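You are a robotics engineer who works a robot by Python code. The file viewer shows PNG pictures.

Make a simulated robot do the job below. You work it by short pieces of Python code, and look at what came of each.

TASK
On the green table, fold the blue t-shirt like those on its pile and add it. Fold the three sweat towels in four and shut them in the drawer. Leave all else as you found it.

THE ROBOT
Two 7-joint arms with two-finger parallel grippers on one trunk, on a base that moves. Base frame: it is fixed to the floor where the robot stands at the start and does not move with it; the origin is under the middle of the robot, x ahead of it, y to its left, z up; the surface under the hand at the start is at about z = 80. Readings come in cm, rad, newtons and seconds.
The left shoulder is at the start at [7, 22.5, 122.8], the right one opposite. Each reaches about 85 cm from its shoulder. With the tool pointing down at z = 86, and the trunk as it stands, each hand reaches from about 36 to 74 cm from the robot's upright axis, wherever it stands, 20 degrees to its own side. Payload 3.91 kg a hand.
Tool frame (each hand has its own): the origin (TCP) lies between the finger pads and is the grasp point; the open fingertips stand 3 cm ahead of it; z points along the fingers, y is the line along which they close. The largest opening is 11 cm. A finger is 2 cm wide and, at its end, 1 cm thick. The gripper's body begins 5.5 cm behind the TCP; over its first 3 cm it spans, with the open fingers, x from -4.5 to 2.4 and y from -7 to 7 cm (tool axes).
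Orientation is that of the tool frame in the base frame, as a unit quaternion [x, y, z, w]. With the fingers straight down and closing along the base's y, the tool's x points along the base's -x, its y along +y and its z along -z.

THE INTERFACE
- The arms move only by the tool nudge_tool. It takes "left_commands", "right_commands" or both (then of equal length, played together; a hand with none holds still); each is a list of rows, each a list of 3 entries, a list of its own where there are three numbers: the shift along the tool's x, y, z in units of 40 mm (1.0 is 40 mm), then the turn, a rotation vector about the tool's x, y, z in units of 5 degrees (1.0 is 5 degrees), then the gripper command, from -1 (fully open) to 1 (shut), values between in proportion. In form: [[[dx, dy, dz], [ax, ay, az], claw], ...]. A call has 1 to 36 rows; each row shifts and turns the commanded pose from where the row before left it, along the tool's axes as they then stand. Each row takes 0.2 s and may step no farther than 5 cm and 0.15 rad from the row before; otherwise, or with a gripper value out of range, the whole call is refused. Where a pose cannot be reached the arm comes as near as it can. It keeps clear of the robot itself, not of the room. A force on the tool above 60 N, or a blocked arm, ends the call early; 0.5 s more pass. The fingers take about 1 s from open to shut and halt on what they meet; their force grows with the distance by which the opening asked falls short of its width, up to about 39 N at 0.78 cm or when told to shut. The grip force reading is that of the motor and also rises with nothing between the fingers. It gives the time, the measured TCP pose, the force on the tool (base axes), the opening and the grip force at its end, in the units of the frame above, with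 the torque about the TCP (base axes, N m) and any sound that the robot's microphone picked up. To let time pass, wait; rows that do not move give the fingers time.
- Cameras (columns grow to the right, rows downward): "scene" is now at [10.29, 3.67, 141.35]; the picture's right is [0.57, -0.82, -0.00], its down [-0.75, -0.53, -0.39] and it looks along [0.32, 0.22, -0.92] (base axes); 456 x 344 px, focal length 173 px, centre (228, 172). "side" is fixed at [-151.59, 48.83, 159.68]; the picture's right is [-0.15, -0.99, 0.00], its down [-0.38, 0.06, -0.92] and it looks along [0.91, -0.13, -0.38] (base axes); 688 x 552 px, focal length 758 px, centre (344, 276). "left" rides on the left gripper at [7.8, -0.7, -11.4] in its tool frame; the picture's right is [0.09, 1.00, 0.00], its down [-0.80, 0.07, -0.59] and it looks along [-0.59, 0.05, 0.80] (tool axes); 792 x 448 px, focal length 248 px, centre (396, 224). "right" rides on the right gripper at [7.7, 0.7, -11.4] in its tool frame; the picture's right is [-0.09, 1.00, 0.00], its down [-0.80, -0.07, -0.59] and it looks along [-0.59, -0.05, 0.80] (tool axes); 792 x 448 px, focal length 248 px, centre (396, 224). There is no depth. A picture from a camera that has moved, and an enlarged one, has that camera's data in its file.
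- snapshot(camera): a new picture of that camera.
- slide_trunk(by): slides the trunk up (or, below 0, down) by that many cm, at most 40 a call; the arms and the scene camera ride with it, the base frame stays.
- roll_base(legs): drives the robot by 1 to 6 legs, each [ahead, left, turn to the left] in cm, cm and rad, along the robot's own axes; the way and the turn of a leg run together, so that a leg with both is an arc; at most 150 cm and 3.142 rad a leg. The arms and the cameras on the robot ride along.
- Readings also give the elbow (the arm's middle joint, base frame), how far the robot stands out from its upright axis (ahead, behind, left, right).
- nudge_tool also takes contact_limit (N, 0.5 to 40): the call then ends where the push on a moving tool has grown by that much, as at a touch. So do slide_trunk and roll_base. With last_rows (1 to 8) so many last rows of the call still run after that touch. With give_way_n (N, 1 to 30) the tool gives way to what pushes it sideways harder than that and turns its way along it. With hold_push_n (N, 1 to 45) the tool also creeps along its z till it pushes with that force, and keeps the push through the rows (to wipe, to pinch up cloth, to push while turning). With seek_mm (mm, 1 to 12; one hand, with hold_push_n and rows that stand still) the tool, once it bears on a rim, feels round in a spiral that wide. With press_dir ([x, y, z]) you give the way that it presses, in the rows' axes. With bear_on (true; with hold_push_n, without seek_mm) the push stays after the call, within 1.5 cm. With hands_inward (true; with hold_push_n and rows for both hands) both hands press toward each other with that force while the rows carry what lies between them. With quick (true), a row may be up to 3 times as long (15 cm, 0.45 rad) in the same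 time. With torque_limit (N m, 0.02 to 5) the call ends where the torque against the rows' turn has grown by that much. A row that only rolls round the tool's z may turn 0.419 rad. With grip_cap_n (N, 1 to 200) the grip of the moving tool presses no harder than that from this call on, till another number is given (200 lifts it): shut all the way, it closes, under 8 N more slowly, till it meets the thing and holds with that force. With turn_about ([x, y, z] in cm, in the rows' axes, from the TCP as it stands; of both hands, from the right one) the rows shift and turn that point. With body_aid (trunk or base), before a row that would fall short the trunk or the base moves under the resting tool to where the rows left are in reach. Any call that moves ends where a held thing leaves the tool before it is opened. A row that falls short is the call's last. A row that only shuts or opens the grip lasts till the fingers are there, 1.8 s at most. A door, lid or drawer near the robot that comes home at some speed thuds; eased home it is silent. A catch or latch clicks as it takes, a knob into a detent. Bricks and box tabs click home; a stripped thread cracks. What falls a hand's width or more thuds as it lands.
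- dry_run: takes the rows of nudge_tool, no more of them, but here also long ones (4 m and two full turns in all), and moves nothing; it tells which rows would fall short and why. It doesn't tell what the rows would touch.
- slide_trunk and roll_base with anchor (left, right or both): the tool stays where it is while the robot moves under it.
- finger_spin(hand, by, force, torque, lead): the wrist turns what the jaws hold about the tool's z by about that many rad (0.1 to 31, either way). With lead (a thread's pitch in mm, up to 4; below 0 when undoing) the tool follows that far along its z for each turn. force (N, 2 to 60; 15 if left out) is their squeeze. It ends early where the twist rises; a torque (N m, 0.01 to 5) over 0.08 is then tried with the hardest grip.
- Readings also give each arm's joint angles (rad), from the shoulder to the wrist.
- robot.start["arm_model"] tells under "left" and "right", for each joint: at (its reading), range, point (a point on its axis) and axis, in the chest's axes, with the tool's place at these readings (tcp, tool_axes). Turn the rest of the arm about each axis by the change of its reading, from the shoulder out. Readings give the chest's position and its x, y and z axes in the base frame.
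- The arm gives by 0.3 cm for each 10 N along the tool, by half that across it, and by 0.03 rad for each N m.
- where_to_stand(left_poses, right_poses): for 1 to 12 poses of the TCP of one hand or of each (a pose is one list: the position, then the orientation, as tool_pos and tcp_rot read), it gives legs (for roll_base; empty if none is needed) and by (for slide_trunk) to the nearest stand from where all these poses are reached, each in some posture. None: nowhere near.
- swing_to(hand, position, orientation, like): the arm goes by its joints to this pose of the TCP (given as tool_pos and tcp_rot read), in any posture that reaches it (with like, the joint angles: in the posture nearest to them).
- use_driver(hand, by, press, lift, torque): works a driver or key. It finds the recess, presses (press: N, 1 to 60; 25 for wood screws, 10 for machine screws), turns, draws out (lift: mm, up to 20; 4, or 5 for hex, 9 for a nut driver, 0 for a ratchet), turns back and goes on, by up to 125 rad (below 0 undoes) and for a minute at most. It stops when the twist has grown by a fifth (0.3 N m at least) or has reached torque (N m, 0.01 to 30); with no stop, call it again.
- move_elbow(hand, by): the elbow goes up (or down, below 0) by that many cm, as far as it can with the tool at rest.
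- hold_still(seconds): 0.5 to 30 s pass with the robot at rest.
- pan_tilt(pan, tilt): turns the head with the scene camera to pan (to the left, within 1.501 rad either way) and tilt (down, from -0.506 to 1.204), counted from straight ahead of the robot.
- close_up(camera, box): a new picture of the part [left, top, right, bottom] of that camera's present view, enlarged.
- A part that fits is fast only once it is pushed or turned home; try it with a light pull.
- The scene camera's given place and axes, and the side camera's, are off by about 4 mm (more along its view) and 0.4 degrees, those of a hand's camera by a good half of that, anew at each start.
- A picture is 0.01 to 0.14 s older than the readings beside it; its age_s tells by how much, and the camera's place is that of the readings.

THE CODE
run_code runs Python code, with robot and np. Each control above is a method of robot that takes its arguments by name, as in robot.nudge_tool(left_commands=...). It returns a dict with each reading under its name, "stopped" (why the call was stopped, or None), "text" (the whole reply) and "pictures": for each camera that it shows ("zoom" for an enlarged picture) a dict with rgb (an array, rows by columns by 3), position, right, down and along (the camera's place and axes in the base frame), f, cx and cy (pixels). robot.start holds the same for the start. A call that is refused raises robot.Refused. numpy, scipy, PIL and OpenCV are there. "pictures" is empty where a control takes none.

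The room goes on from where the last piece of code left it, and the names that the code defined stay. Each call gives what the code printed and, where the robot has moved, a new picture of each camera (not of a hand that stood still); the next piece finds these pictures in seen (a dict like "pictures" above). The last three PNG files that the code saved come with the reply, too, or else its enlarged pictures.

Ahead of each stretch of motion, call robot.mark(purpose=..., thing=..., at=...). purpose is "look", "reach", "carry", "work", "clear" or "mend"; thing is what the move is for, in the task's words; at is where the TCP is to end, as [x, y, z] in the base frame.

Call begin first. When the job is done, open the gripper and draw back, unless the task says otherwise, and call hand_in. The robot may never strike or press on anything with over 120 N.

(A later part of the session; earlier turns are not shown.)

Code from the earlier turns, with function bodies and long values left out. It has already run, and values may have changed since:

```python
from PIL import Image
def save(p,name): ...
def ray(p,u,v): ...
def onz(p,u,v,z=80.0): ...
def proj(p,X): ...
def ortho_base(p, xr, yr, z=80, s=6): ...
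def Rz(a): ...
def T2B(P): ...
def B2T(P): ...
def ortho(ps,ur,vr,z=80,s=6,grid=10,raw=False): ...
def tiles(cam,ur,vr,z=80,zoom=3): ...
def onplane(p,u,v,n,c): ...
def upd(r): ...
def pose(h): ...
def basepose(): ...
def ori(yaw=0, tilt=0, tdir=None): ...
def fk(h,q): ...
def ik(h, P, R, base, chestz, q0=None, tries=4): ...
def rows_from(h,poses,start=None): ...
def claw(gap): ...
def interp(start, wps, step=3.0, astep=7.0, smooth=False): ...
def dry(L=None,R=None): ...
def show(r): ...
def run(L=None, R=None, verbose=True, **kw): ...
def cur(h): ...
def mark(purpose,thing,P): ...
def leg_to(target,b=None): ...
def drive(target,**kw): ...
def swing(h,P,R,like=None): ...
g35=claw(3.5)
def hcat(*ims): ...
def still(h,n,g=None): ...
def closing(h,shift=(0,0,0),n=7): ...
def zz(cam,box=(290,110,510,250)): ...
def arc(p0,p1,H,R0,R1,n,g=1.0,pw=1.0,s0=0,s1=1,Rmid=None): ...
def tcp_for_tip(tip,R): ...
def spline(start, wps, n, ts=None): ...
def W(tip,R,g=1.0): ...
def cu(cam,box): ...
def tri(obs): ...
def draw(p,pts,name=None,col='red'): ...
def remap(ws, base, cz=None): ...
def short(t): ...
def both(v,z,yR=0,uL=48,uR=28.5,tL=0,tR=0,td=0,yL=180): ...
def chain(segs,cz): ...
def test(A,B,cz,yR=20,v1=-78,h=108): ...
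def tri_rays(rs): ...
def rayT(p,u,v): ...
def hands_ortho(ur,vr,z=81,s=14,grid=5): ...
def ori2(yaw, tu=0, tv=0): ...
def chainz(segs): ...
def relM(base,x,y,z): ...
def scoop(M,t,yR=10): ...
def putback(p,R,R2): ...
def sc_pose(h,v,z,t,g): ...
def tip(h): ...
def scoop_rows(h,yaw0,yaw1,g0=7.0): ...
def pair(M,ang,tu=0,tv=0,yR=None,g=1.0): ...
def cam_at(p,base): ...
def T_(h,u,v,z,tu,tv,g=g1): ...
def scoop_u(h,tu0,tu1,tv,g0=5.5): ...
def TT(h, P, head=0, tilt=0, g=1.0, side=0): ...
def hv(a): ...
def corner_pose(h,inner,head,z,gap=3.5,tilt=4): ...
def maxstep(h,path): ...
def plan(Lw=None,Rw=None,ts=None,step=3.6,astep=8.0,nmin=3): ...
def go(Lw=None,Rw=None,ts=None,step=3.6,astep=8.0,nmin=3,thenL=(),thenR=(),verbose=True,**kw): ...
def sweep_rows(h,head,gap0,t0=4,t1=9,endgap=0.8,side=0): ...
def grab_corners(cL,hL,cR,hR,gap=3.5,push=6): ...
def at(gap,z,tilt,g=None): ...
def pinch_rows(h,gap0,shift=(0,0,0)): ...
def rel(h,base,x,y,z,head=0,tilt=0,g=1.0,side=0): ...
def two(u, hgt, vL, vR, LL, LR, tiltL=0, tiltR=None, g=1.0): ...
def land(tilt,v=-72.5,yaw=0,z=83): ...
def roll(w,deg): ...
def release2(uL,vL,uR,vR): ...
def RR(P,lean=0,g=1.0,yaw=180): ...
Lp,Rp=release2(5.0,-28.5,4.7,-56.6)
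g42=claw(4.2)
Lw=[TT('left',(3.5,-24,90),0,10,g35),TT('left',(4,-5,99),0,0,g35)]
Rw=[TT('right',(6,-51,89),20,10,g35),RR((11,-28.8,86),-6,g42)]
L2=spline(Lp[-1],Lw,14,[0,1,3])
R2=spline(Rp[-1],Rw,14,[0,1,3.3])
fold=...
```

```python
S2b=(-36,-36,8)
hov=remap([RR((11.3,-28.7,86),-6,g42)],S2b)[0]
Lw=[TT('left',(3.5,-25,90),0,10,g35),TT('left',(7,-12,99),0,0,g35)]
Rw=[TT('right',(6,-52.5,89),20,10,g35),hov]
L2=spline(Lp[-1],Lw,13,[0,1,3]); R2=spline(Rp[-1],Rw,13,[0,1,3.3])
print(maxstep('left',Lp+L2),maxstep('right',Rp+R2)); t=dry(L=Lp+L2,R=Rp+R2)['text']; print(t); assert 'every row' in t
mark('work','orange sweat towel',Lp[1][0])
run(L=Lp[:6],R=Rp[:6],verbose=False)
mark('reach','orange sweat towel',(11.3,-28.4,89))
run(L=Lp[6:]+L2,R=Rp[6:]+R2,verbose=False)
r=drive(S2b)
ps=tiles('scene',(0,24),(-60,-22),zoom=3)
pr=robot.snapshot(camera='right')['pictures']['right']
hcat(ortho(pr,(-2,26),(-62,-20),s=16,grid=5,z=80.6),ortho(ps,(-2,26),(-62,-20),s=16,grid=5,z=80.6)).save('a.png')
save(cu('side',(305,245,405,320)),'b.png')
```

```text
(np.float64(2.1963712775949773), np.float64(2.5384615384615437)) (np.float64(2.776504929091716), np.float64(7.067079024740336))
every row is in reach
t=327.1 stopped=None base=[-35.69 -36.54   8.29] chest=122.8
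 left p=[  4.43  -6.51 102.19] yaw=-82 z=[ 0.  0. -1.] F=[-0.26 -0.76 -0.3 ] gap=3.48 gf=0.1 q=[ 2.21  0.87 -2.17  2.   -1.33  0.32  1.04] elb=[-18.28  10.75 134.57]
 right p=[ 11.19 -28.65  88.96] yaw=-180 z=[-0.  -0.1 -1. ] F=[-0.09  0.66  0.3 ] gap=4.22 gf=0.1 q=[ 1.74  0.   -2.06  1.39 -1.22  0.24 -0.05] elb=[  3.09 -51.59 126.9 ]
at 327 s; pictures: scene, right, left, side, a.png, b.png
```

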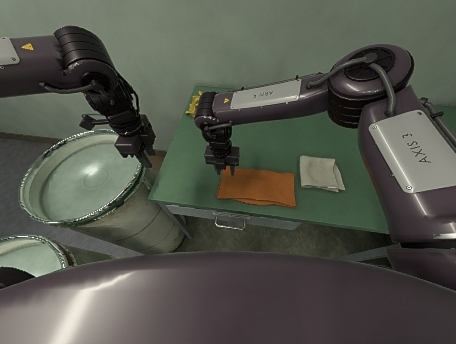

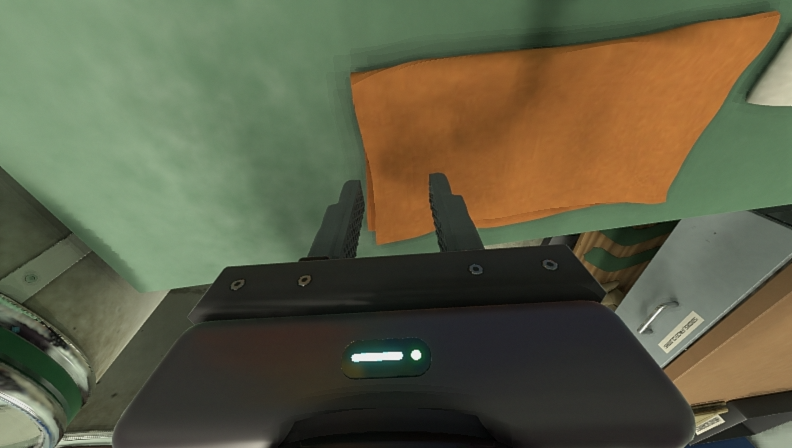

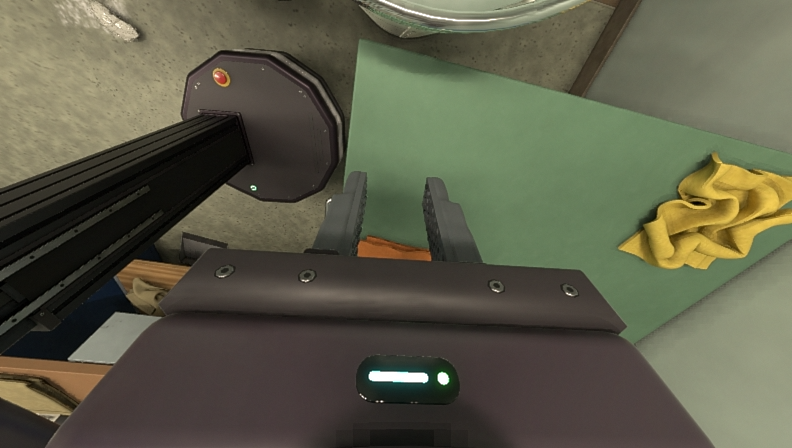

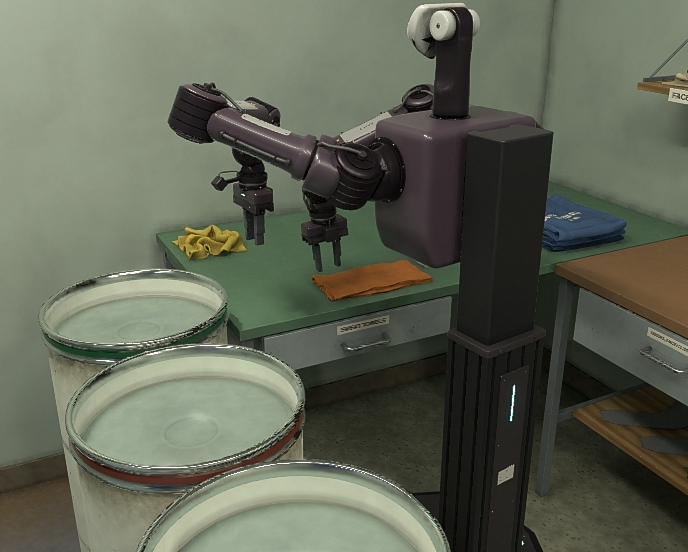

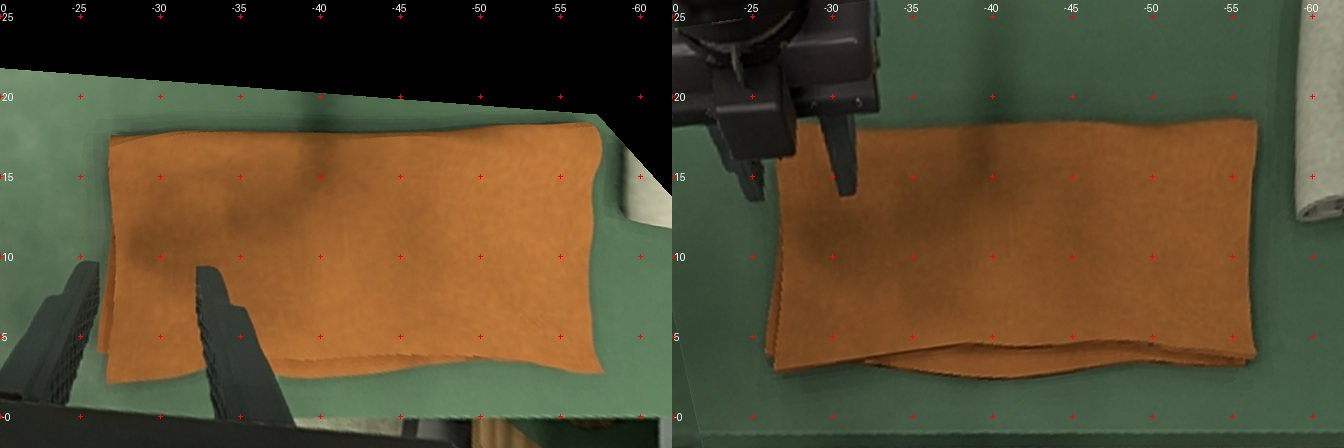

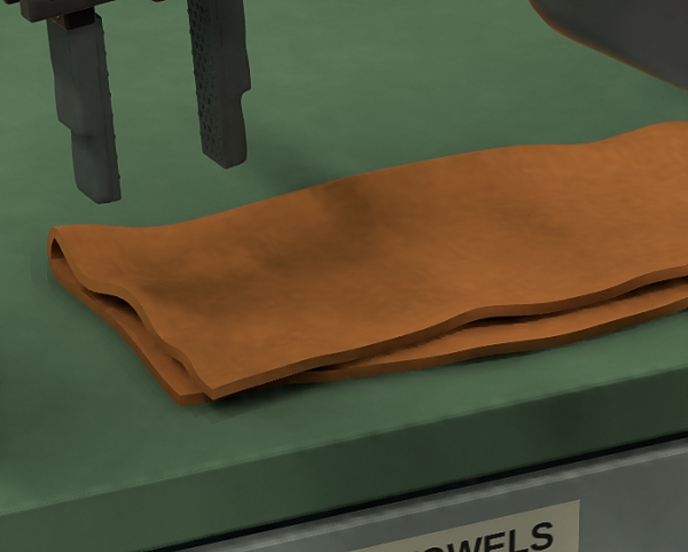

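```python
def sweep2(h,yaw,d,gap0,t0,t1,endgap=1.0):
    p=tip(h); inner=p+hv(d)*gap0/2
    gaps=list(np.arange(gap0-0.6,1.15,-0.6)); geo=[gap0,gap0]+gaps+[endgap]; cl=[claw(x) for x in gaps]+[1.0,1.0,1.0]; rows=[]
    for k,(ga,c) in enumerate(zip(geo,cl)):
        s=(k+1)/len(geo); rows.append(W(inner-hv(d)*ga/2,ori(yaw,t0+(t1-t0)*s,d),c))
    return rows+[rows[-1]]*2
gap=4.2
mark('reach','orange sweat towel',(10.5,-28.1,83.4))
Rp=interp(cur('right'),[RR((10.5,-26.3-gap/2,80.9),-7,claw(gap))+(4,)])
run(R=Rp,verbose=False)
r=run(R=still('right',4),hold_push_n=6,verbose=False)
print(tip('right'),r['right_ft_force'])
a=zz('right'); b_=Image.fromarray(cu('side',(305,255,365,305))['rgb'])
if r['right_ft_force'][2]>2 and tip('right')[2]<80.6:
    r=run(R=sweep2('right',180,-90,gap,7,17),hold_push_n=6)
print(tip('right'))
hcat(a,b_).save('a.png')
hcat(zz('right'),Image.fromarray(cu('side',(305,255,365,305))['rgb'])).save('b.png')
```

```text
[ 10.58 -28.47  80.28] [-0.3, -0.4, 5.0]
t=331.8 stopped=None base=[-35.68 -36.53   8.29] chest=122.7
 left p=[  4.55  -6.51 102.3 ] yaw=-82 z=[ 0.    0.01 -1.  ] F=[-0.92 -0.22  0.1 ] gap=3.48 gf=0.0 q=[ 2.21  0.87 -2.16  2.   -1.33  0.32  1.04] elb=[-18.28  10.75 134.57]
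 right p=[ 10.6  -29.05  83.3 ] yaw=-180 z=[-0.   -0.29 -0.96] F=[0.29 2.12 8.  ] gap=0.72 gf=24.4 q=[ 1.61 -0.22 -2.19  1.13 -1.3   0.27 -0.09] elb=[  1.49 -45.55 122.59]
  >right joints allow a turn about the tool's z of: [3.142, -1.745]
[ 10.59 -29.92  80.43]
at 332 s; pictures: scene, right, side, a.png, b.png
```

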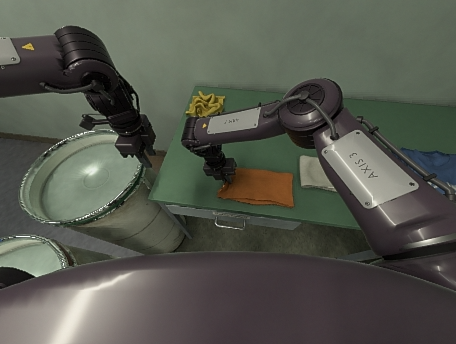

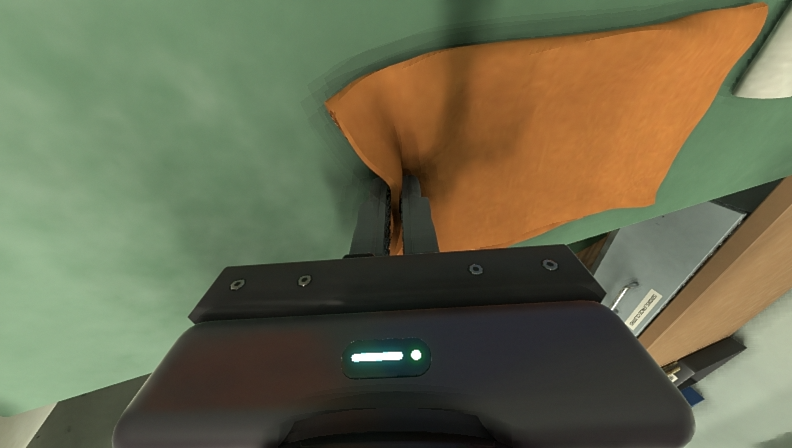

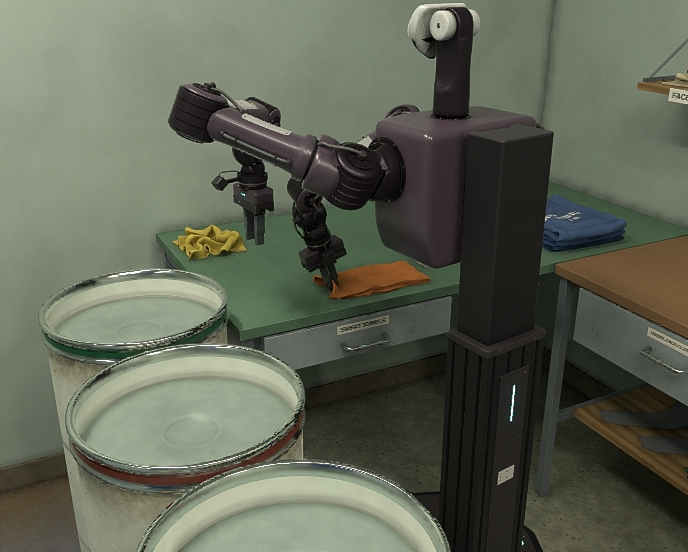

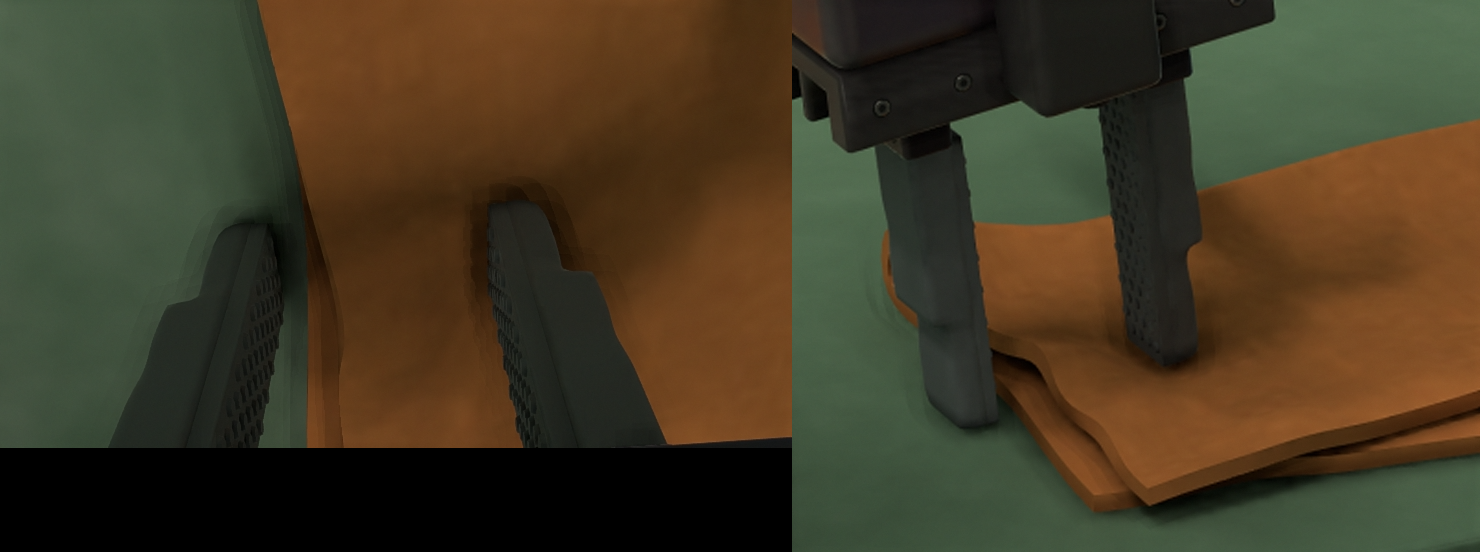

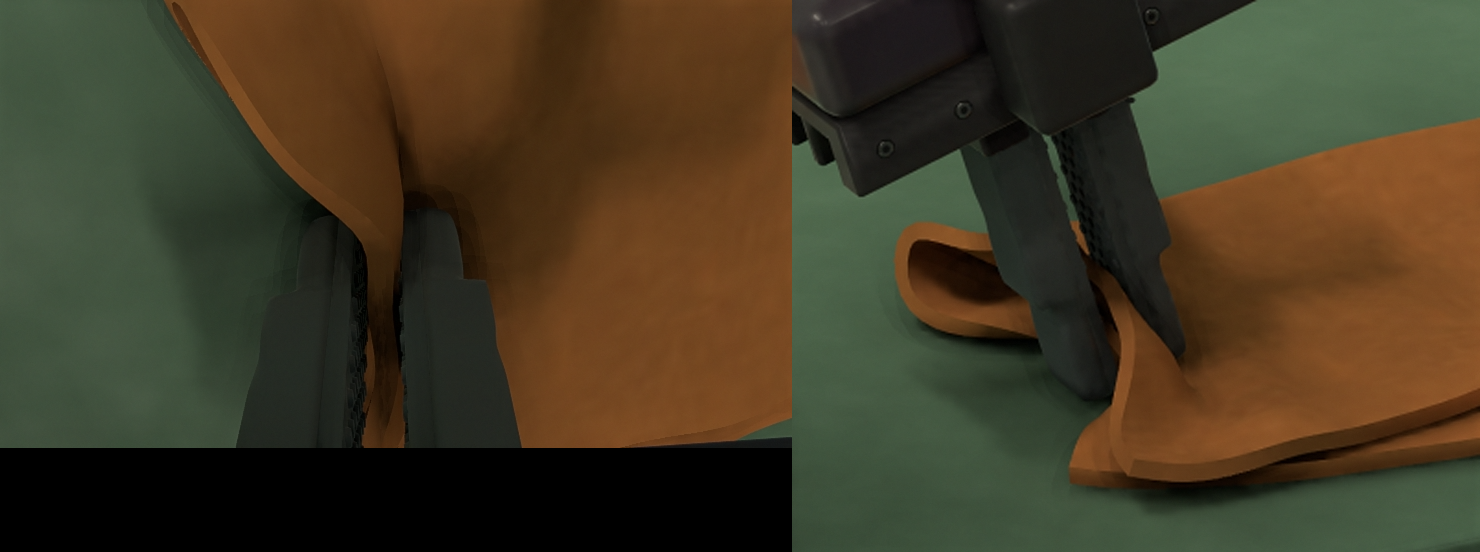

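```python
def fold2(u0,v0,u1,v1,z1=83.2):
    s=lambda a:(u0+(u1-u0)*a,v0+(v1-v0)*a)
    return [RR(s(.04)+(84.5,),-15),RR(s(.2)+(89.3,),-6),RR(s(.46)+(91.8,),6),roll(RR(s(.75)+(89.9,),22),-6),roll(RR(s(.925)+(86.4,),32),-12),roll(RR(s(1.0)+(z1,),36),-10)]
ws=fold2(10.6,-29.9,10.8,-53.5)
mark('work','orange sweat towel',ws[-1][0])
r=go(None,ws,step=2.2)
pr=robot.snapshot(camera='right')['pictures']['right']
ps=tiles('scene',(0,24),(-60,-36),zoom=4)
hcat(ortho(pr,(-2,26),(-64,-34),s=18,grid=5,z=80.7),ortho(ps,(-2,26),(-64,-34),s=18,grid=5,z=80.7)).save('a.png')
save(cu('side',(345,235,445,310)),'b.png')
```

```text
t=335.8 stopped=None base=[-35.69 -36.54   8.29] chest=122.8
 left p=[  4.58  -6.82 102.29] yaw=-83 z=[ 0.    0.01 -1.  ] F=[-0.7   0.13  0.  ] gap=3.48 gf=0.1 q=[ 2.21  0.87 -2.17  2.   -1.33  0.32  1.04] elb=[-18.28  10.75 134.57]
 right p=[ 10.79 -55.43  85.44] yaw=-172 z=[ 0.    0.58 -0.81] F=[-0.42 -0.92  0.4 ] gap=0.70 gf=22.7 q=[ 1.62  1.26 -2.14  1.81 -0.65  0.37 -1.02] elb=[-10.98 -83.82 122.29]
  >right joints allow a turn about the tool's z of: [4.014, -2.094]
at 336 s; pictures: scene, right, side, a.png, b.png
```

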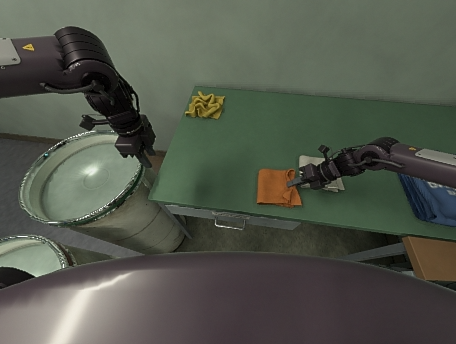

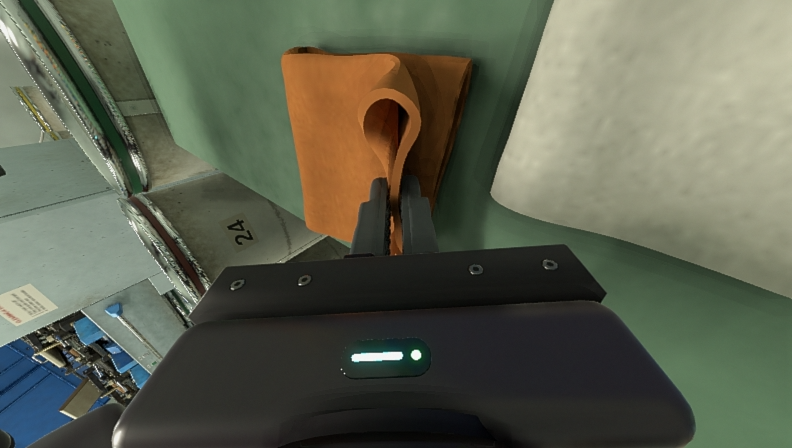

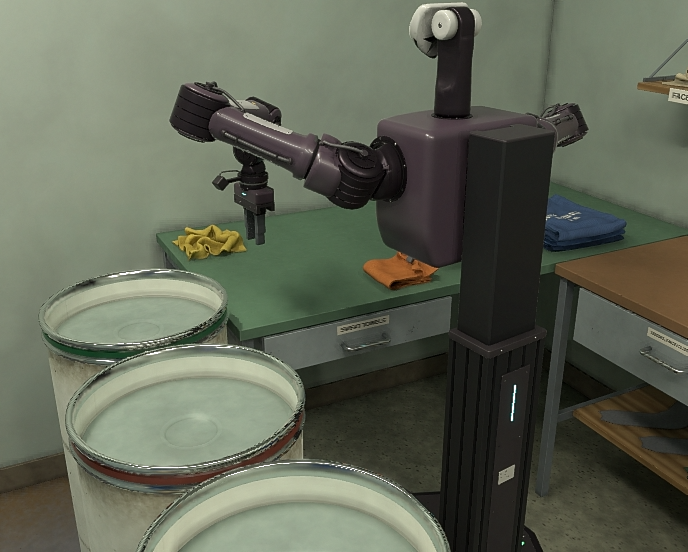

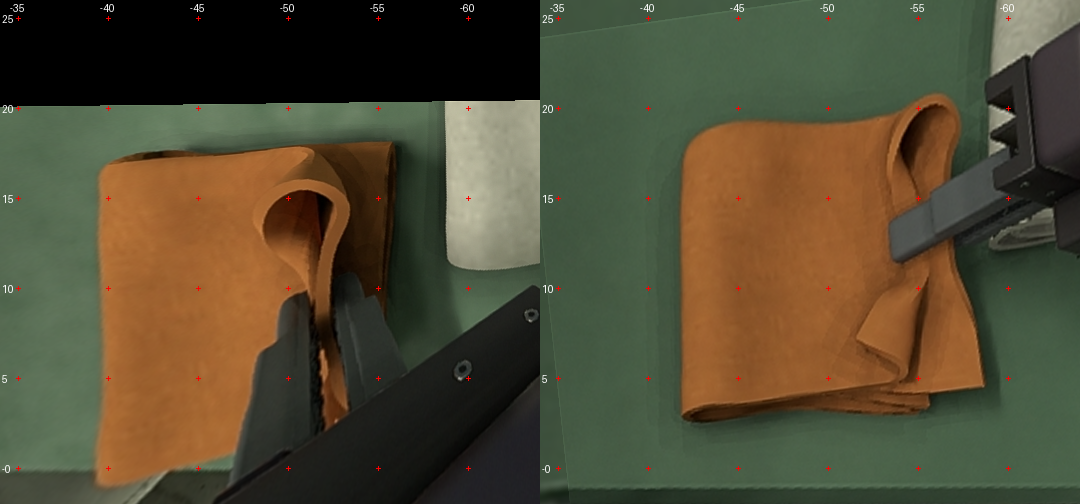

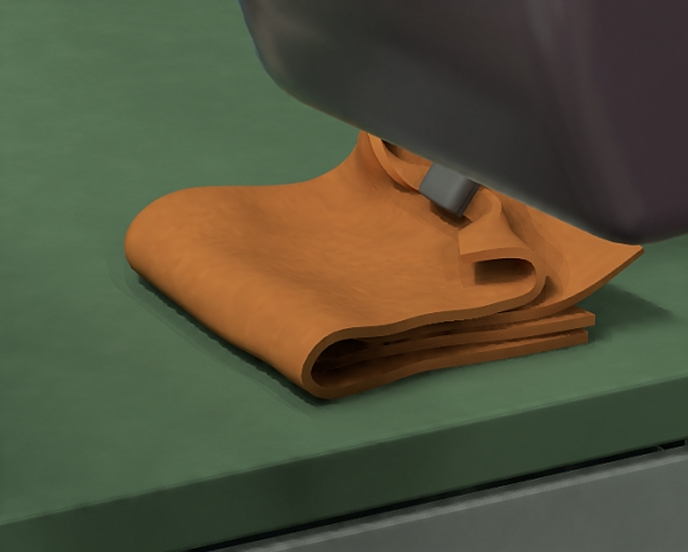

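```python
def release_fold(u,v,lean=36):
    Rp=interp(cur('right'),[roll(RR((u,v,82.1),lean),-5)+(2,)])
    for gp,dv,z in [(1.4,0,82.1),(2.4,-0.2,82.35),(3.3,-0.5,82.7),(3.5,-1.1,83.0),(3.5,-2.2,83.4),(3.5,-3.6,84.0)]:
        Rp.append(roll(RR((u,v+dv,z),lean-1,claw(gp)),-5))
    return Rp
mark('clear','orange sweat towel',(12,-56,97))
Rp=release_fold(10.8,-52.7)
Rp+=spline(Rp[-1],[RR((11,-58.2,87),27,g35,176),RR((13,-57,95),8,g35,150)],7)
print(maxstep('right',Rp),dry(R=Rp)['text'])
r=run(R=Rp)
pr=robot.snapshot(camera='right')['pictures']['right']
ps=tiles('scene',(0,24),(-60,-36),zoom=4)
hcat(ortho(pr,(-2,26),(-64,-34),s=18,grid=5,z=81.3),ortho(ps,(-2,26),(-64,-34),s=18,grid=5,z=81.3)).save('a.png')
save(cu('side',(345,235,445,310)),'b.png')
```

```text
(np.float64(2.0130051529461093), np.float64(6.305967435337405)) every row is in reach
t=339.9 stopped=None base=[-35.69 -36.54   8.29] chest=123.0
 left p=[  4.59  -6.77 102.28] yaw=-83 z=[ 0.    0.01 -1.  ] F=[ 0.09 -0.35  0.1 ] gap=3.48 gf=0.0 q=[ 2.21  0.87 -2.17  2.   -1.33  0.32  1.04] elb=[-18.08  10.77 134.36]
 right p=[ 12.88 -57.44  98.06] yaw=150 z=[-0.    0.14 -0.99] F=[0.41 0.6  0.7 ] gap=3.46 gf=0.2 q=[ 1.92  1.11 -1.95  1.91 -1.33  0.21 -0.11] elb=[ -7.91 -81.34 127.4 ]
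  >right joints allow a turn about the tool's z of: [3.142, -2.967]
at 340 s; pictures: scene, right, side, a.png, b.png
```

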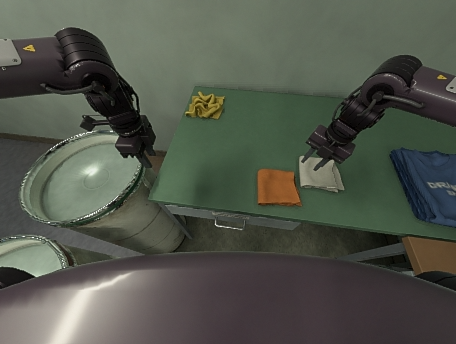

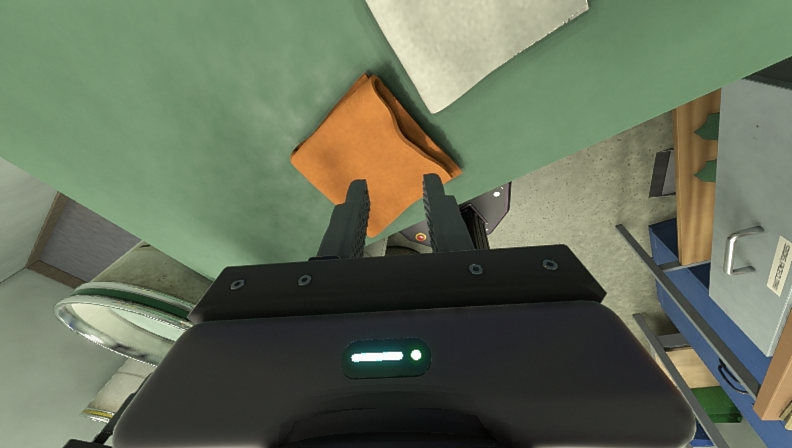

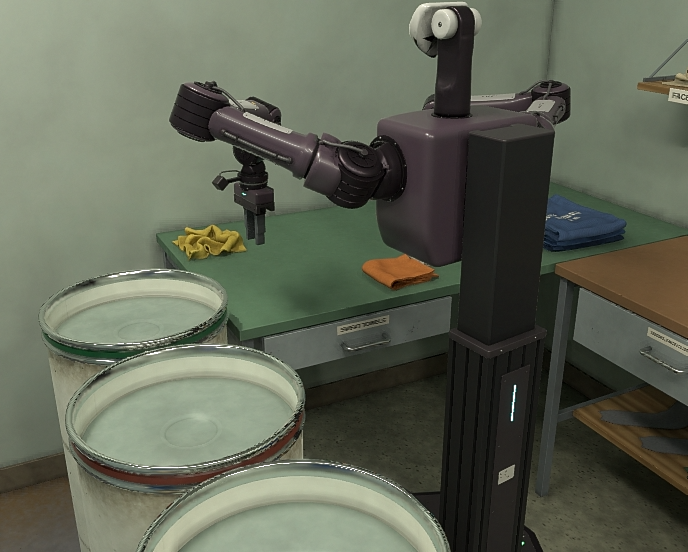

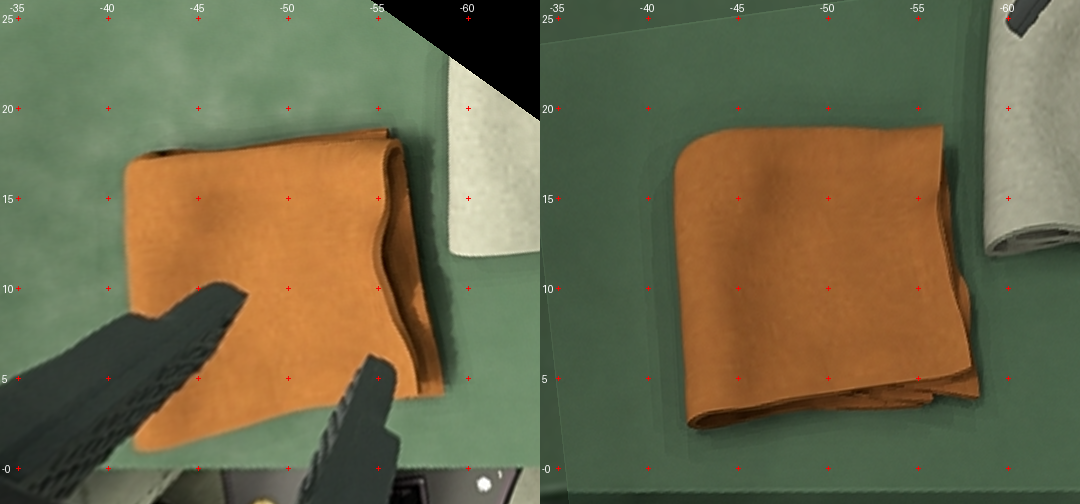

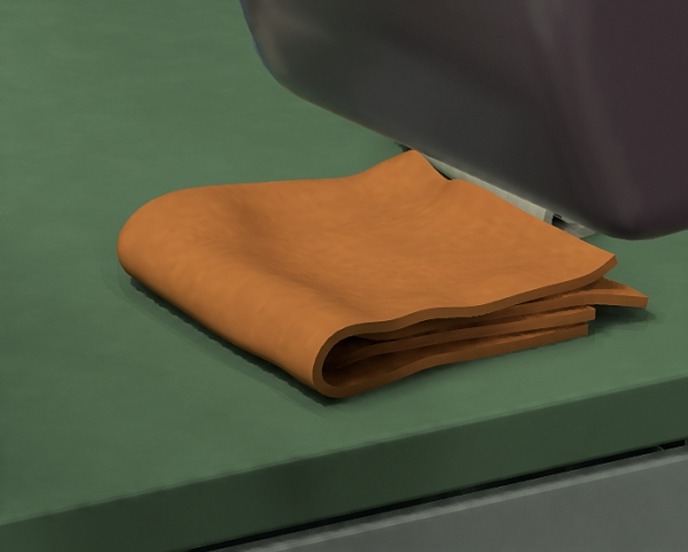

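```python
ps=tiles('scene',(42,72),(-26,3),zoom=6)
pl=robot.snapshot(camera='left')['pictures']['left']
plz=cu('left',(600,135,792,290))
hcat(ortho([pl,plz],(42,72),(-26,3),s=20,grid=5,z=80.4),ortho(ps,(42,72),(-26,3),s=20,grid=5,z=80.4)).save('a.png')
save(cu('side',(165,215,255,270)),'b.png'); save(plz,'c.png')
```

```text
at 340 s; pictures: a.png, b.png, c.png
```

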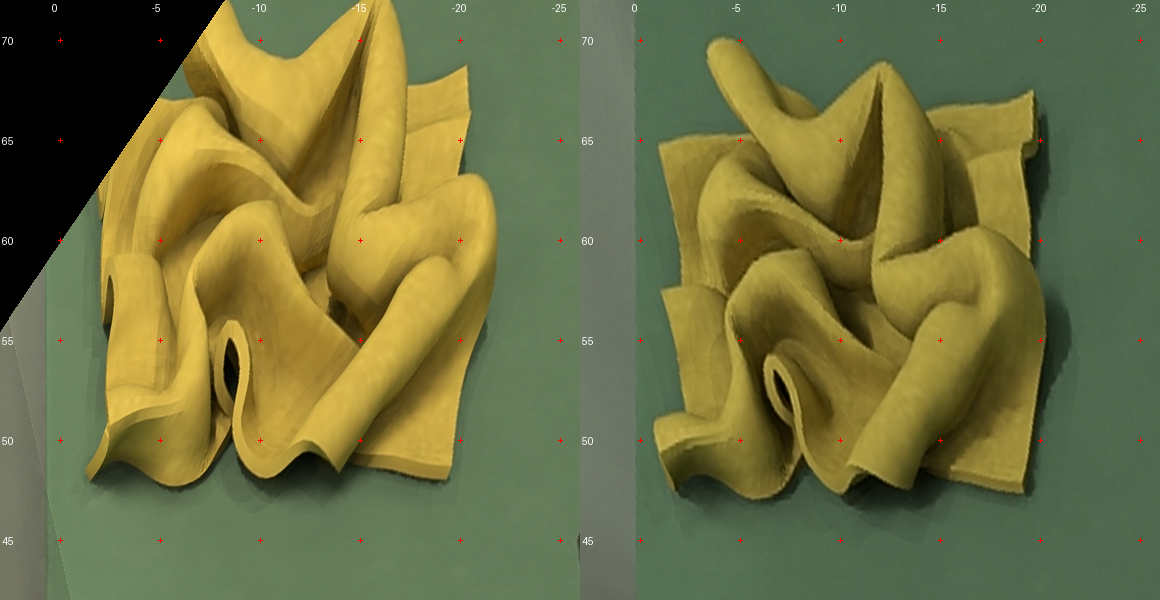

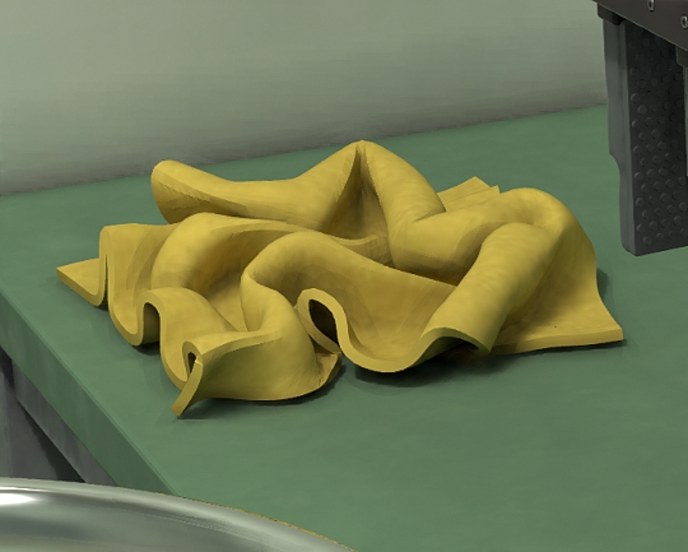

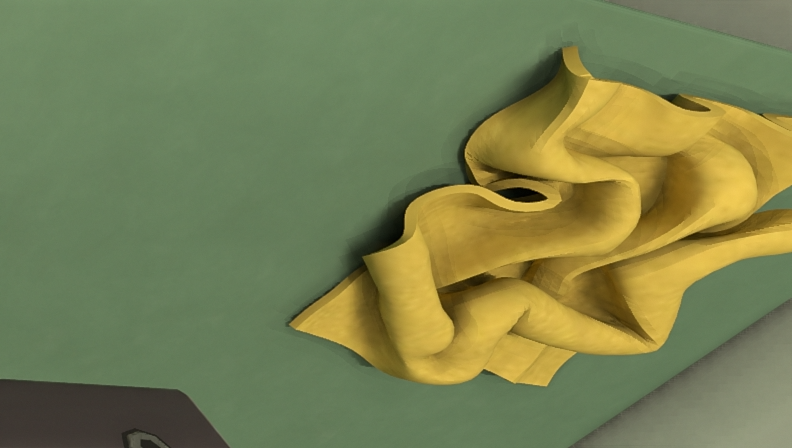

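```python
mark('reach','yellow sweat towel',(48.8,-3,90))
r=drive((-7.5,-36,15))
Lw=[TT('left',(41,-3,93),2,0,g35),TT('left',(48.5,-3.2,87),0,3,g35)]
Rw=[TT('right',(45,-30,92),25,0,g35),TT('right',(48,-18.6,86.5),0,4,g35)]
r=go(Lw,Rw,step=3.4)
hands_ortho((41,61),(-26,3),z=80.4,s=24).save('a.png')
hcat(zz('left',(280,60,520,210)),zz('right',(280,60,520,210))).save('c.png')
save(cu('side',(165,215,255,270)),'b.png')
```

```text
t=342.8 stopped=None base=[ -8.07 -35.94  14.59] chest=123.0
 left p=[ 28.76  -2.01 102.17] yaw=-76 z=[ 0.    0.01 -1.  ] F=[-0.63  0.64 -0.3 ] gap=3.48 gf=0.0 q=[ 2.21  0.87 -2.17  2.   -1.33  0.32  1.04] elb=[  4.35  13.05 134.57]
 right p=[ 42.89 -51.57  98.03] yaw=157 z=[-0.02  0.15 -0.99] F=[ 0.54 -0.29 -0.1 ] gap=3.46 gf=0.0 q=[ 1.92  1.11 -1.95  1.91 -1.33  0.21 -0.11] elb=[ 24.96 -77.56 127.41]
t=346.0 stopped=None base=[ -8.07 -35.94  14.59] chest=123.0
 left p=[48.38 -3.08 90.01] yaw=-90 z=[ 0.05  0.   -1.  ] F=[0.38 0.19 0.3 ] gap=3.48 gf=0.1 q=[ 1.74  0.3  -2.21  1.05 -1.07  0.39  0.57] elb=[ 19.27   1.6  126.64]
 right p=[ 47.73 -18.4   89.25] yaw=90 z=[ 0.07 -0.   -1.  ] F=[-0.13 -0.38  0.  ] gap=3.46 gf=0.2 q=[ 1.62 -0.15 -2.02  0.84 -1.23  0.26  1.29] elb=[ 31.7  -42.67 123.37]
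  >left joints allow a turn about the tool's z of: [3.84, -2.793]
  >right joints allow a turn about the tool's z of: [1.92, -4.712]
at 346 s; pictures: scene, right, left, side, a.png, c.png, b.png
```

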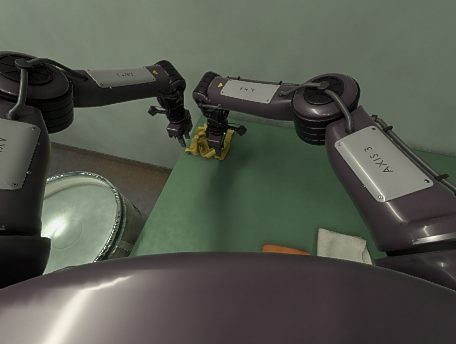

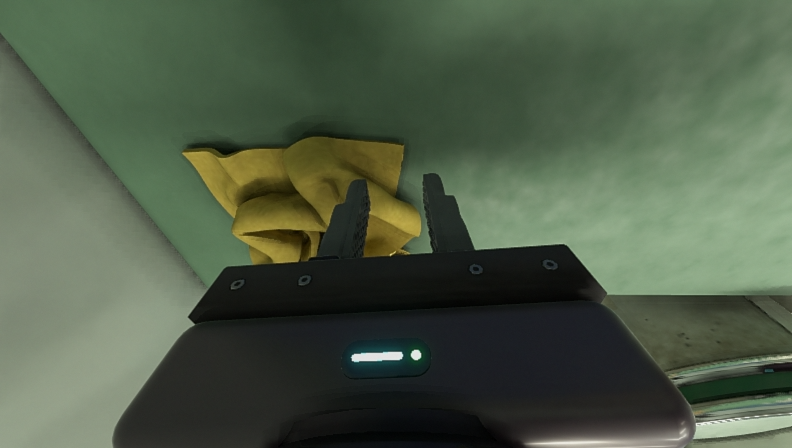

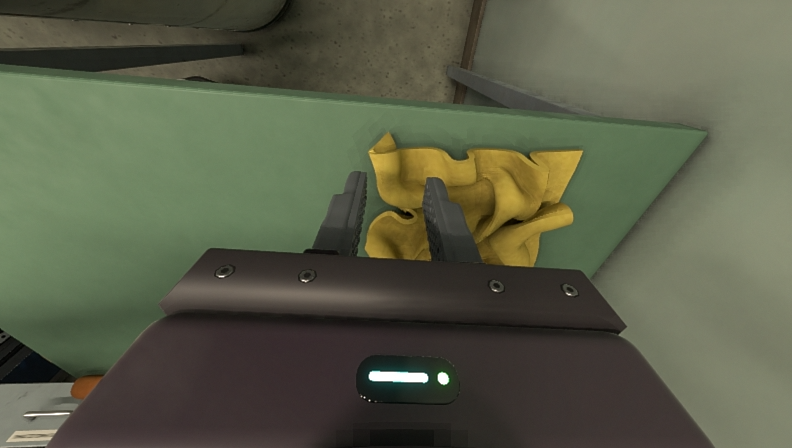

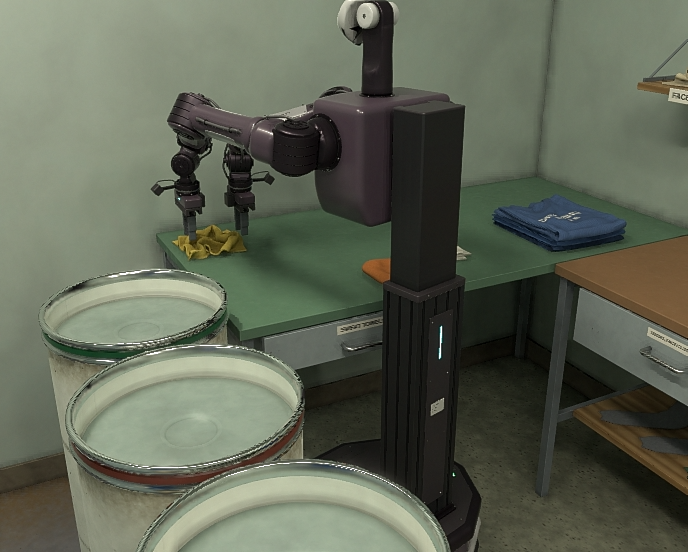

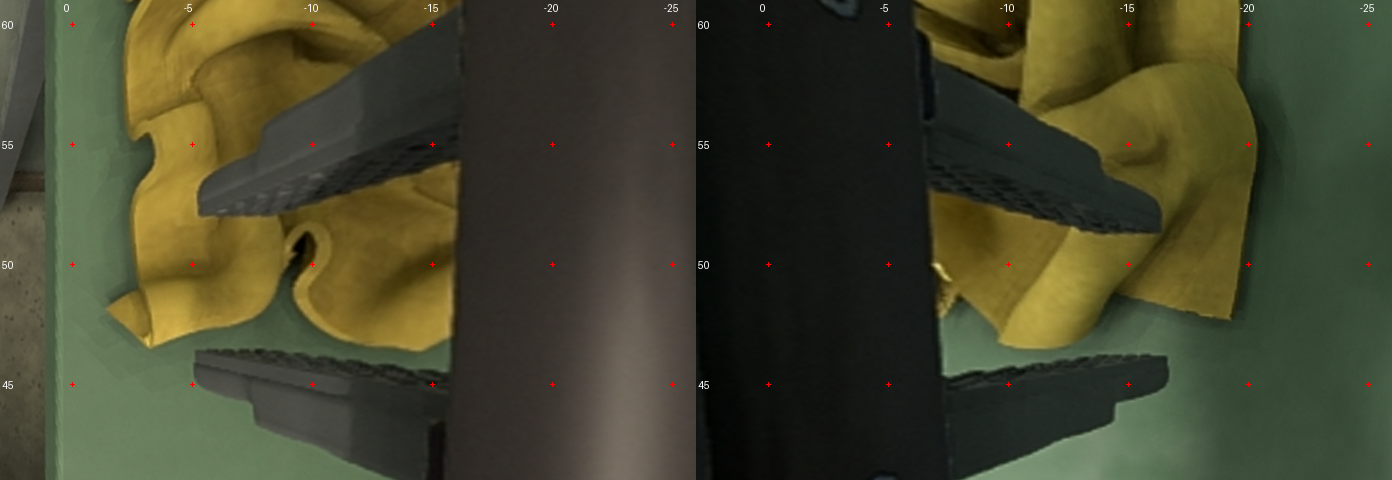

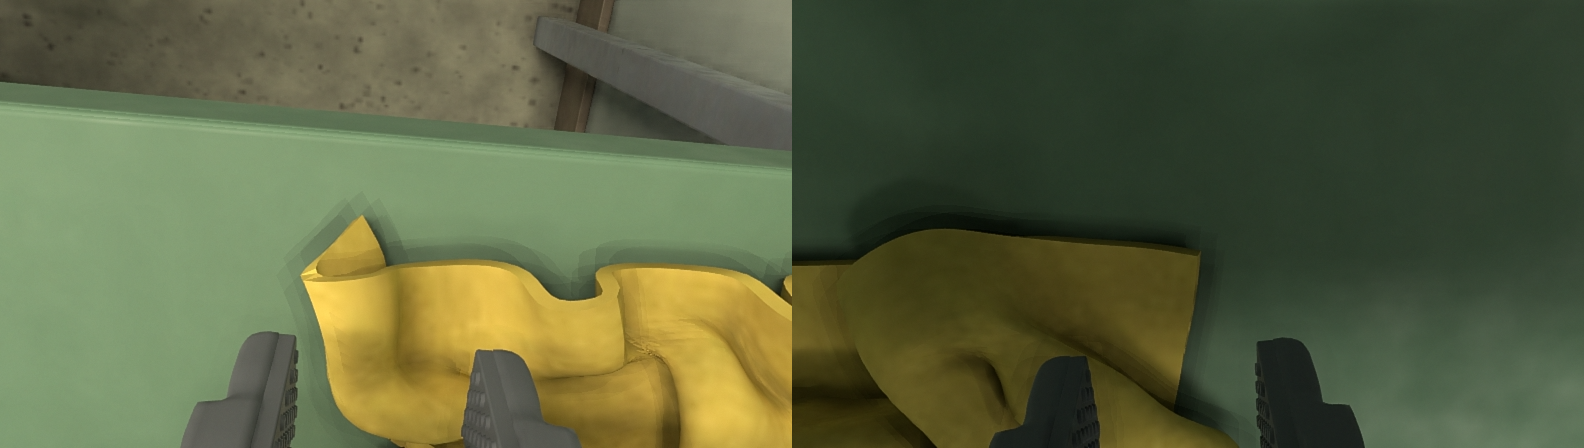

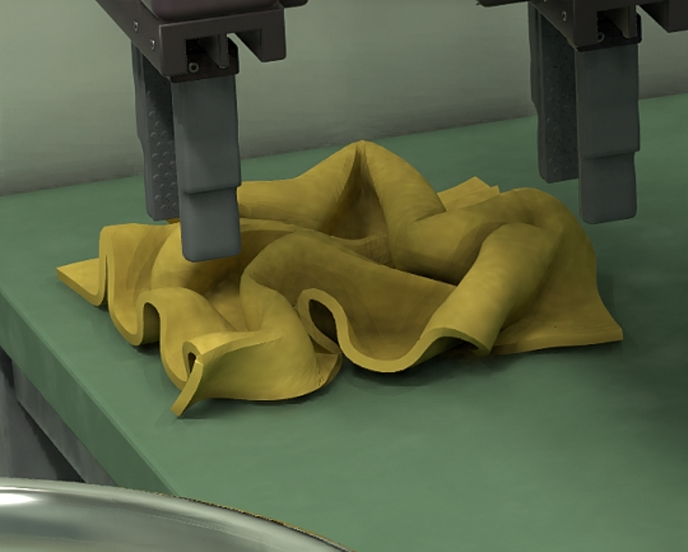

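```python
mark('reach','yellow sweat towel',(47.8,-3.4,84.4))
Lp=interp(cur('left'),[TT('left',(47.8,-3.4,81.4),0,2,claw(3.8))+(5,)])
Rp=interp(cur('right'),[corner_pose('right',(50.4,-18.5),-10,80.7,3.0,6)+(5,)])
t=dry(L=Lp+[Lp[-1]]*9,R=Rp+[corner_pose('right',(50.4,-18.5),-10,80.0,3.0,6)]+[TT('right',(50.2,-18.5,80.0),-10,12)]*8)['text']; print(t)
assert 'every row' in t
run(L=Lp,R=Rp,verbose=False)
r=run(R=still('right',4),hold_push_n=6)
print(tip('left'),tip('right'))
hcat(zz('left'),zz('right')).save('c.png')
save(cu('side',(165,215,255,270)),'b.png')
```

```text
every row is in reach
t=350.4 stopped=None base=[ -8.07 -35.94  14.59] chest=123.0
 left p=[47.6  -3.41 84.44] yaw=-90 z=[ 0.04 -0.   -1.  ] F=[-0.06 -0.19  1.5 ] gap=3.78 gf=0.1 q=[ 1.62  0.26 -2.22  0.98 -1.01  0.36  0.56] elb=[ 19.98   0.55 123.19]
 right p=[ 48.72 -18.29  83.36] yaw=80 z=[ 0.1  -0.02 -0.99] F=[-0.57 -0.44  4.4 ] gap=2.97 gf=0.1 q=[ 1.46 -0.24 -2.07  0.62 -1.17  0.2   1.38] elb=[ 29.84 -40.57 118.83]
  >right joints allow a turn about the tool's z of: [3.142, -4.712]
[47.71 -3.41 81.44] [ 49.03 -18.35  80.38]
at 350 s; pictures: scene, right, left, side, c.png, b.png
```

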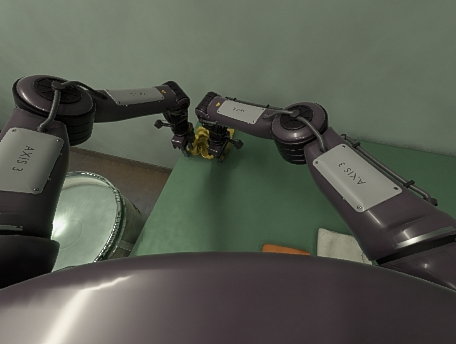

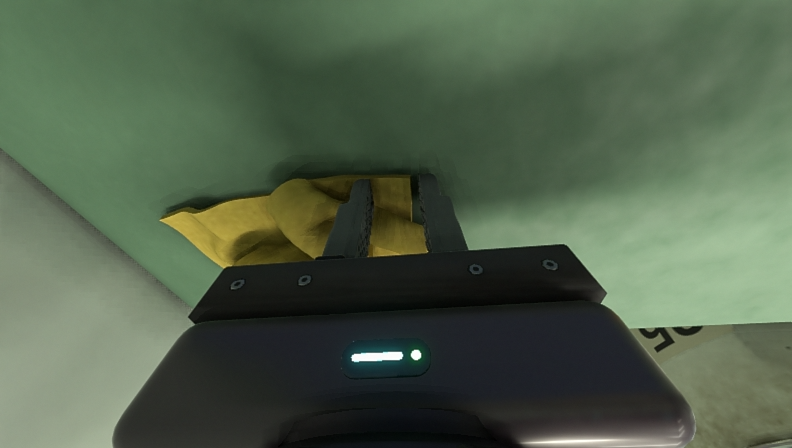

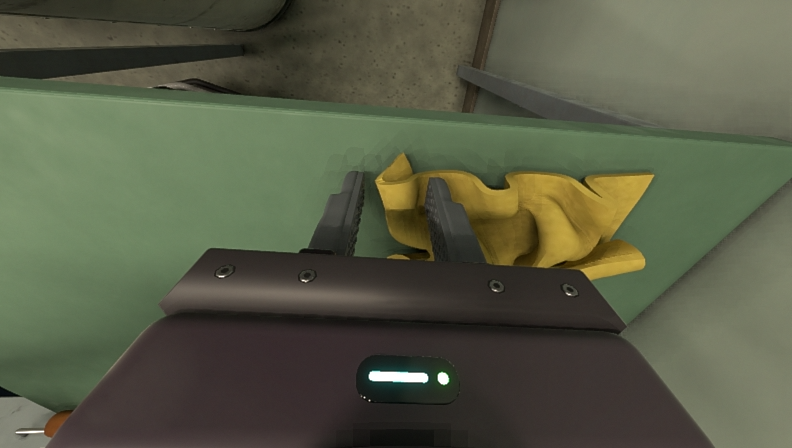

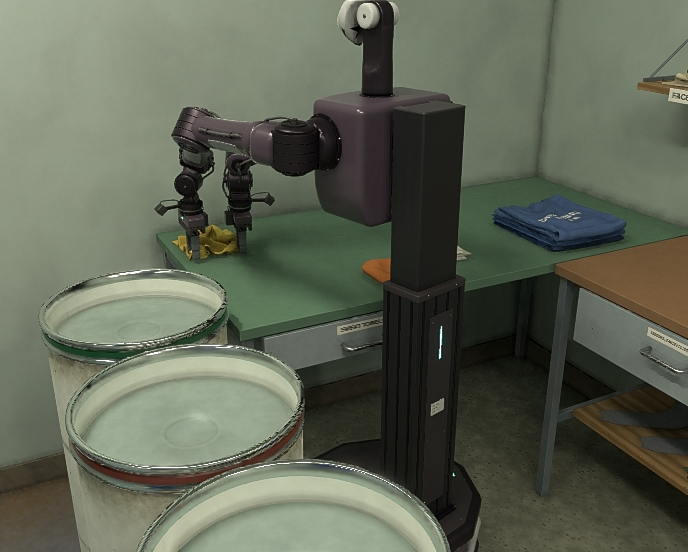

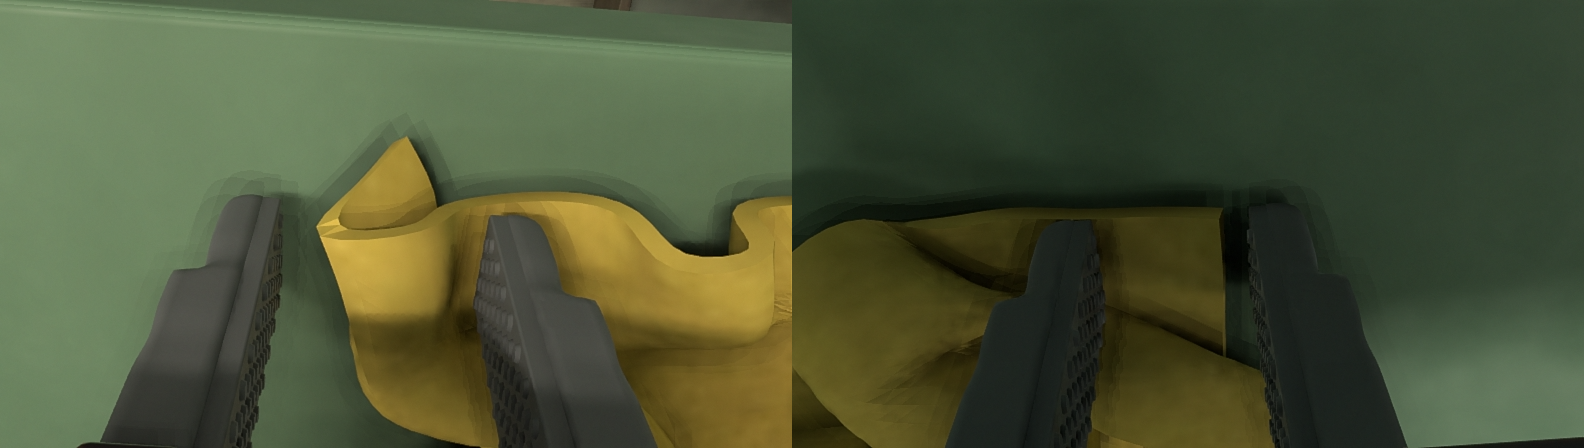

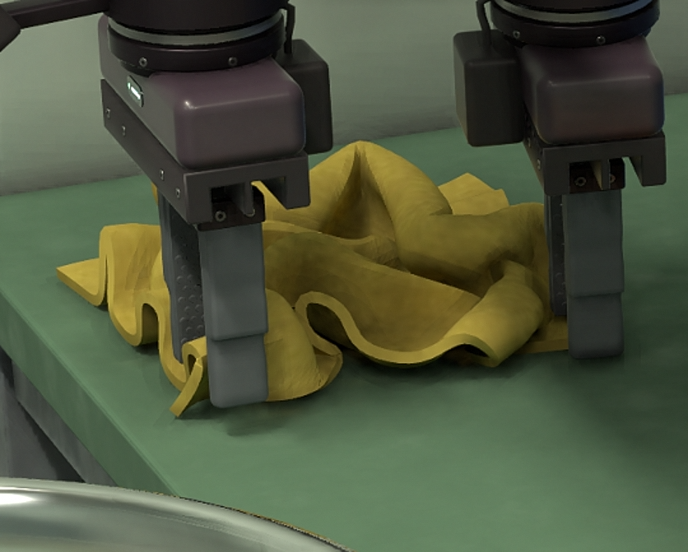

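```python
r=run(R=sweep_rows('right',-10,3.0,7,12,0.5),hold_push_n=6,verbose=False)
p,Rm,g=cur('left')
r=run(L=[(p+[0.05,0,0],Rm,claw(2.4)),(p+[0.1,0,0],Rm,1.0),(p+[0.1,0,0],Rm,1.0)])
print(tip('left'),tip('right'))
hcat(zz('left'),zz('right')).save('c.png')
save(cu('side',(165,215,255,270)),'b.png')
```

```text
t=354.4 stopped=None base=[ -8.07 -35.94  14.59] chest=123.0
 left p=[47.79 -3.39 84.33] yaw=-90 z=[ 0.03 -0.01 -1.  ] F=[-0.15  0.79 -0.6 ] gap=0.51 gf=26.7 q=[ 1.62  0.26 -2.22  0.96 -1.01  0.37  0.55] elb=[ 20.46   0.6  123.02]
 right p=[ 49.56 -18.55  83.24] yaw=80 z=[ 0.2  -0.03 -0.98] F=[-0.34  1.17  5.3 ] gap=0.31 gf=7.9 q=[ 1.48 -0.21 -2.07  0.71 -1.14  0.09  1.44] elb=[ 30.28 -40.99 119.28]
  >left joints allow a turn about the tool's z of: [3.665, -2.967]
[47.89 -3.41 81.33] [ 50.16 -18.64  80.3 ]
at 354 s; pictures: scene, right, left, side, c.png, b.png
```

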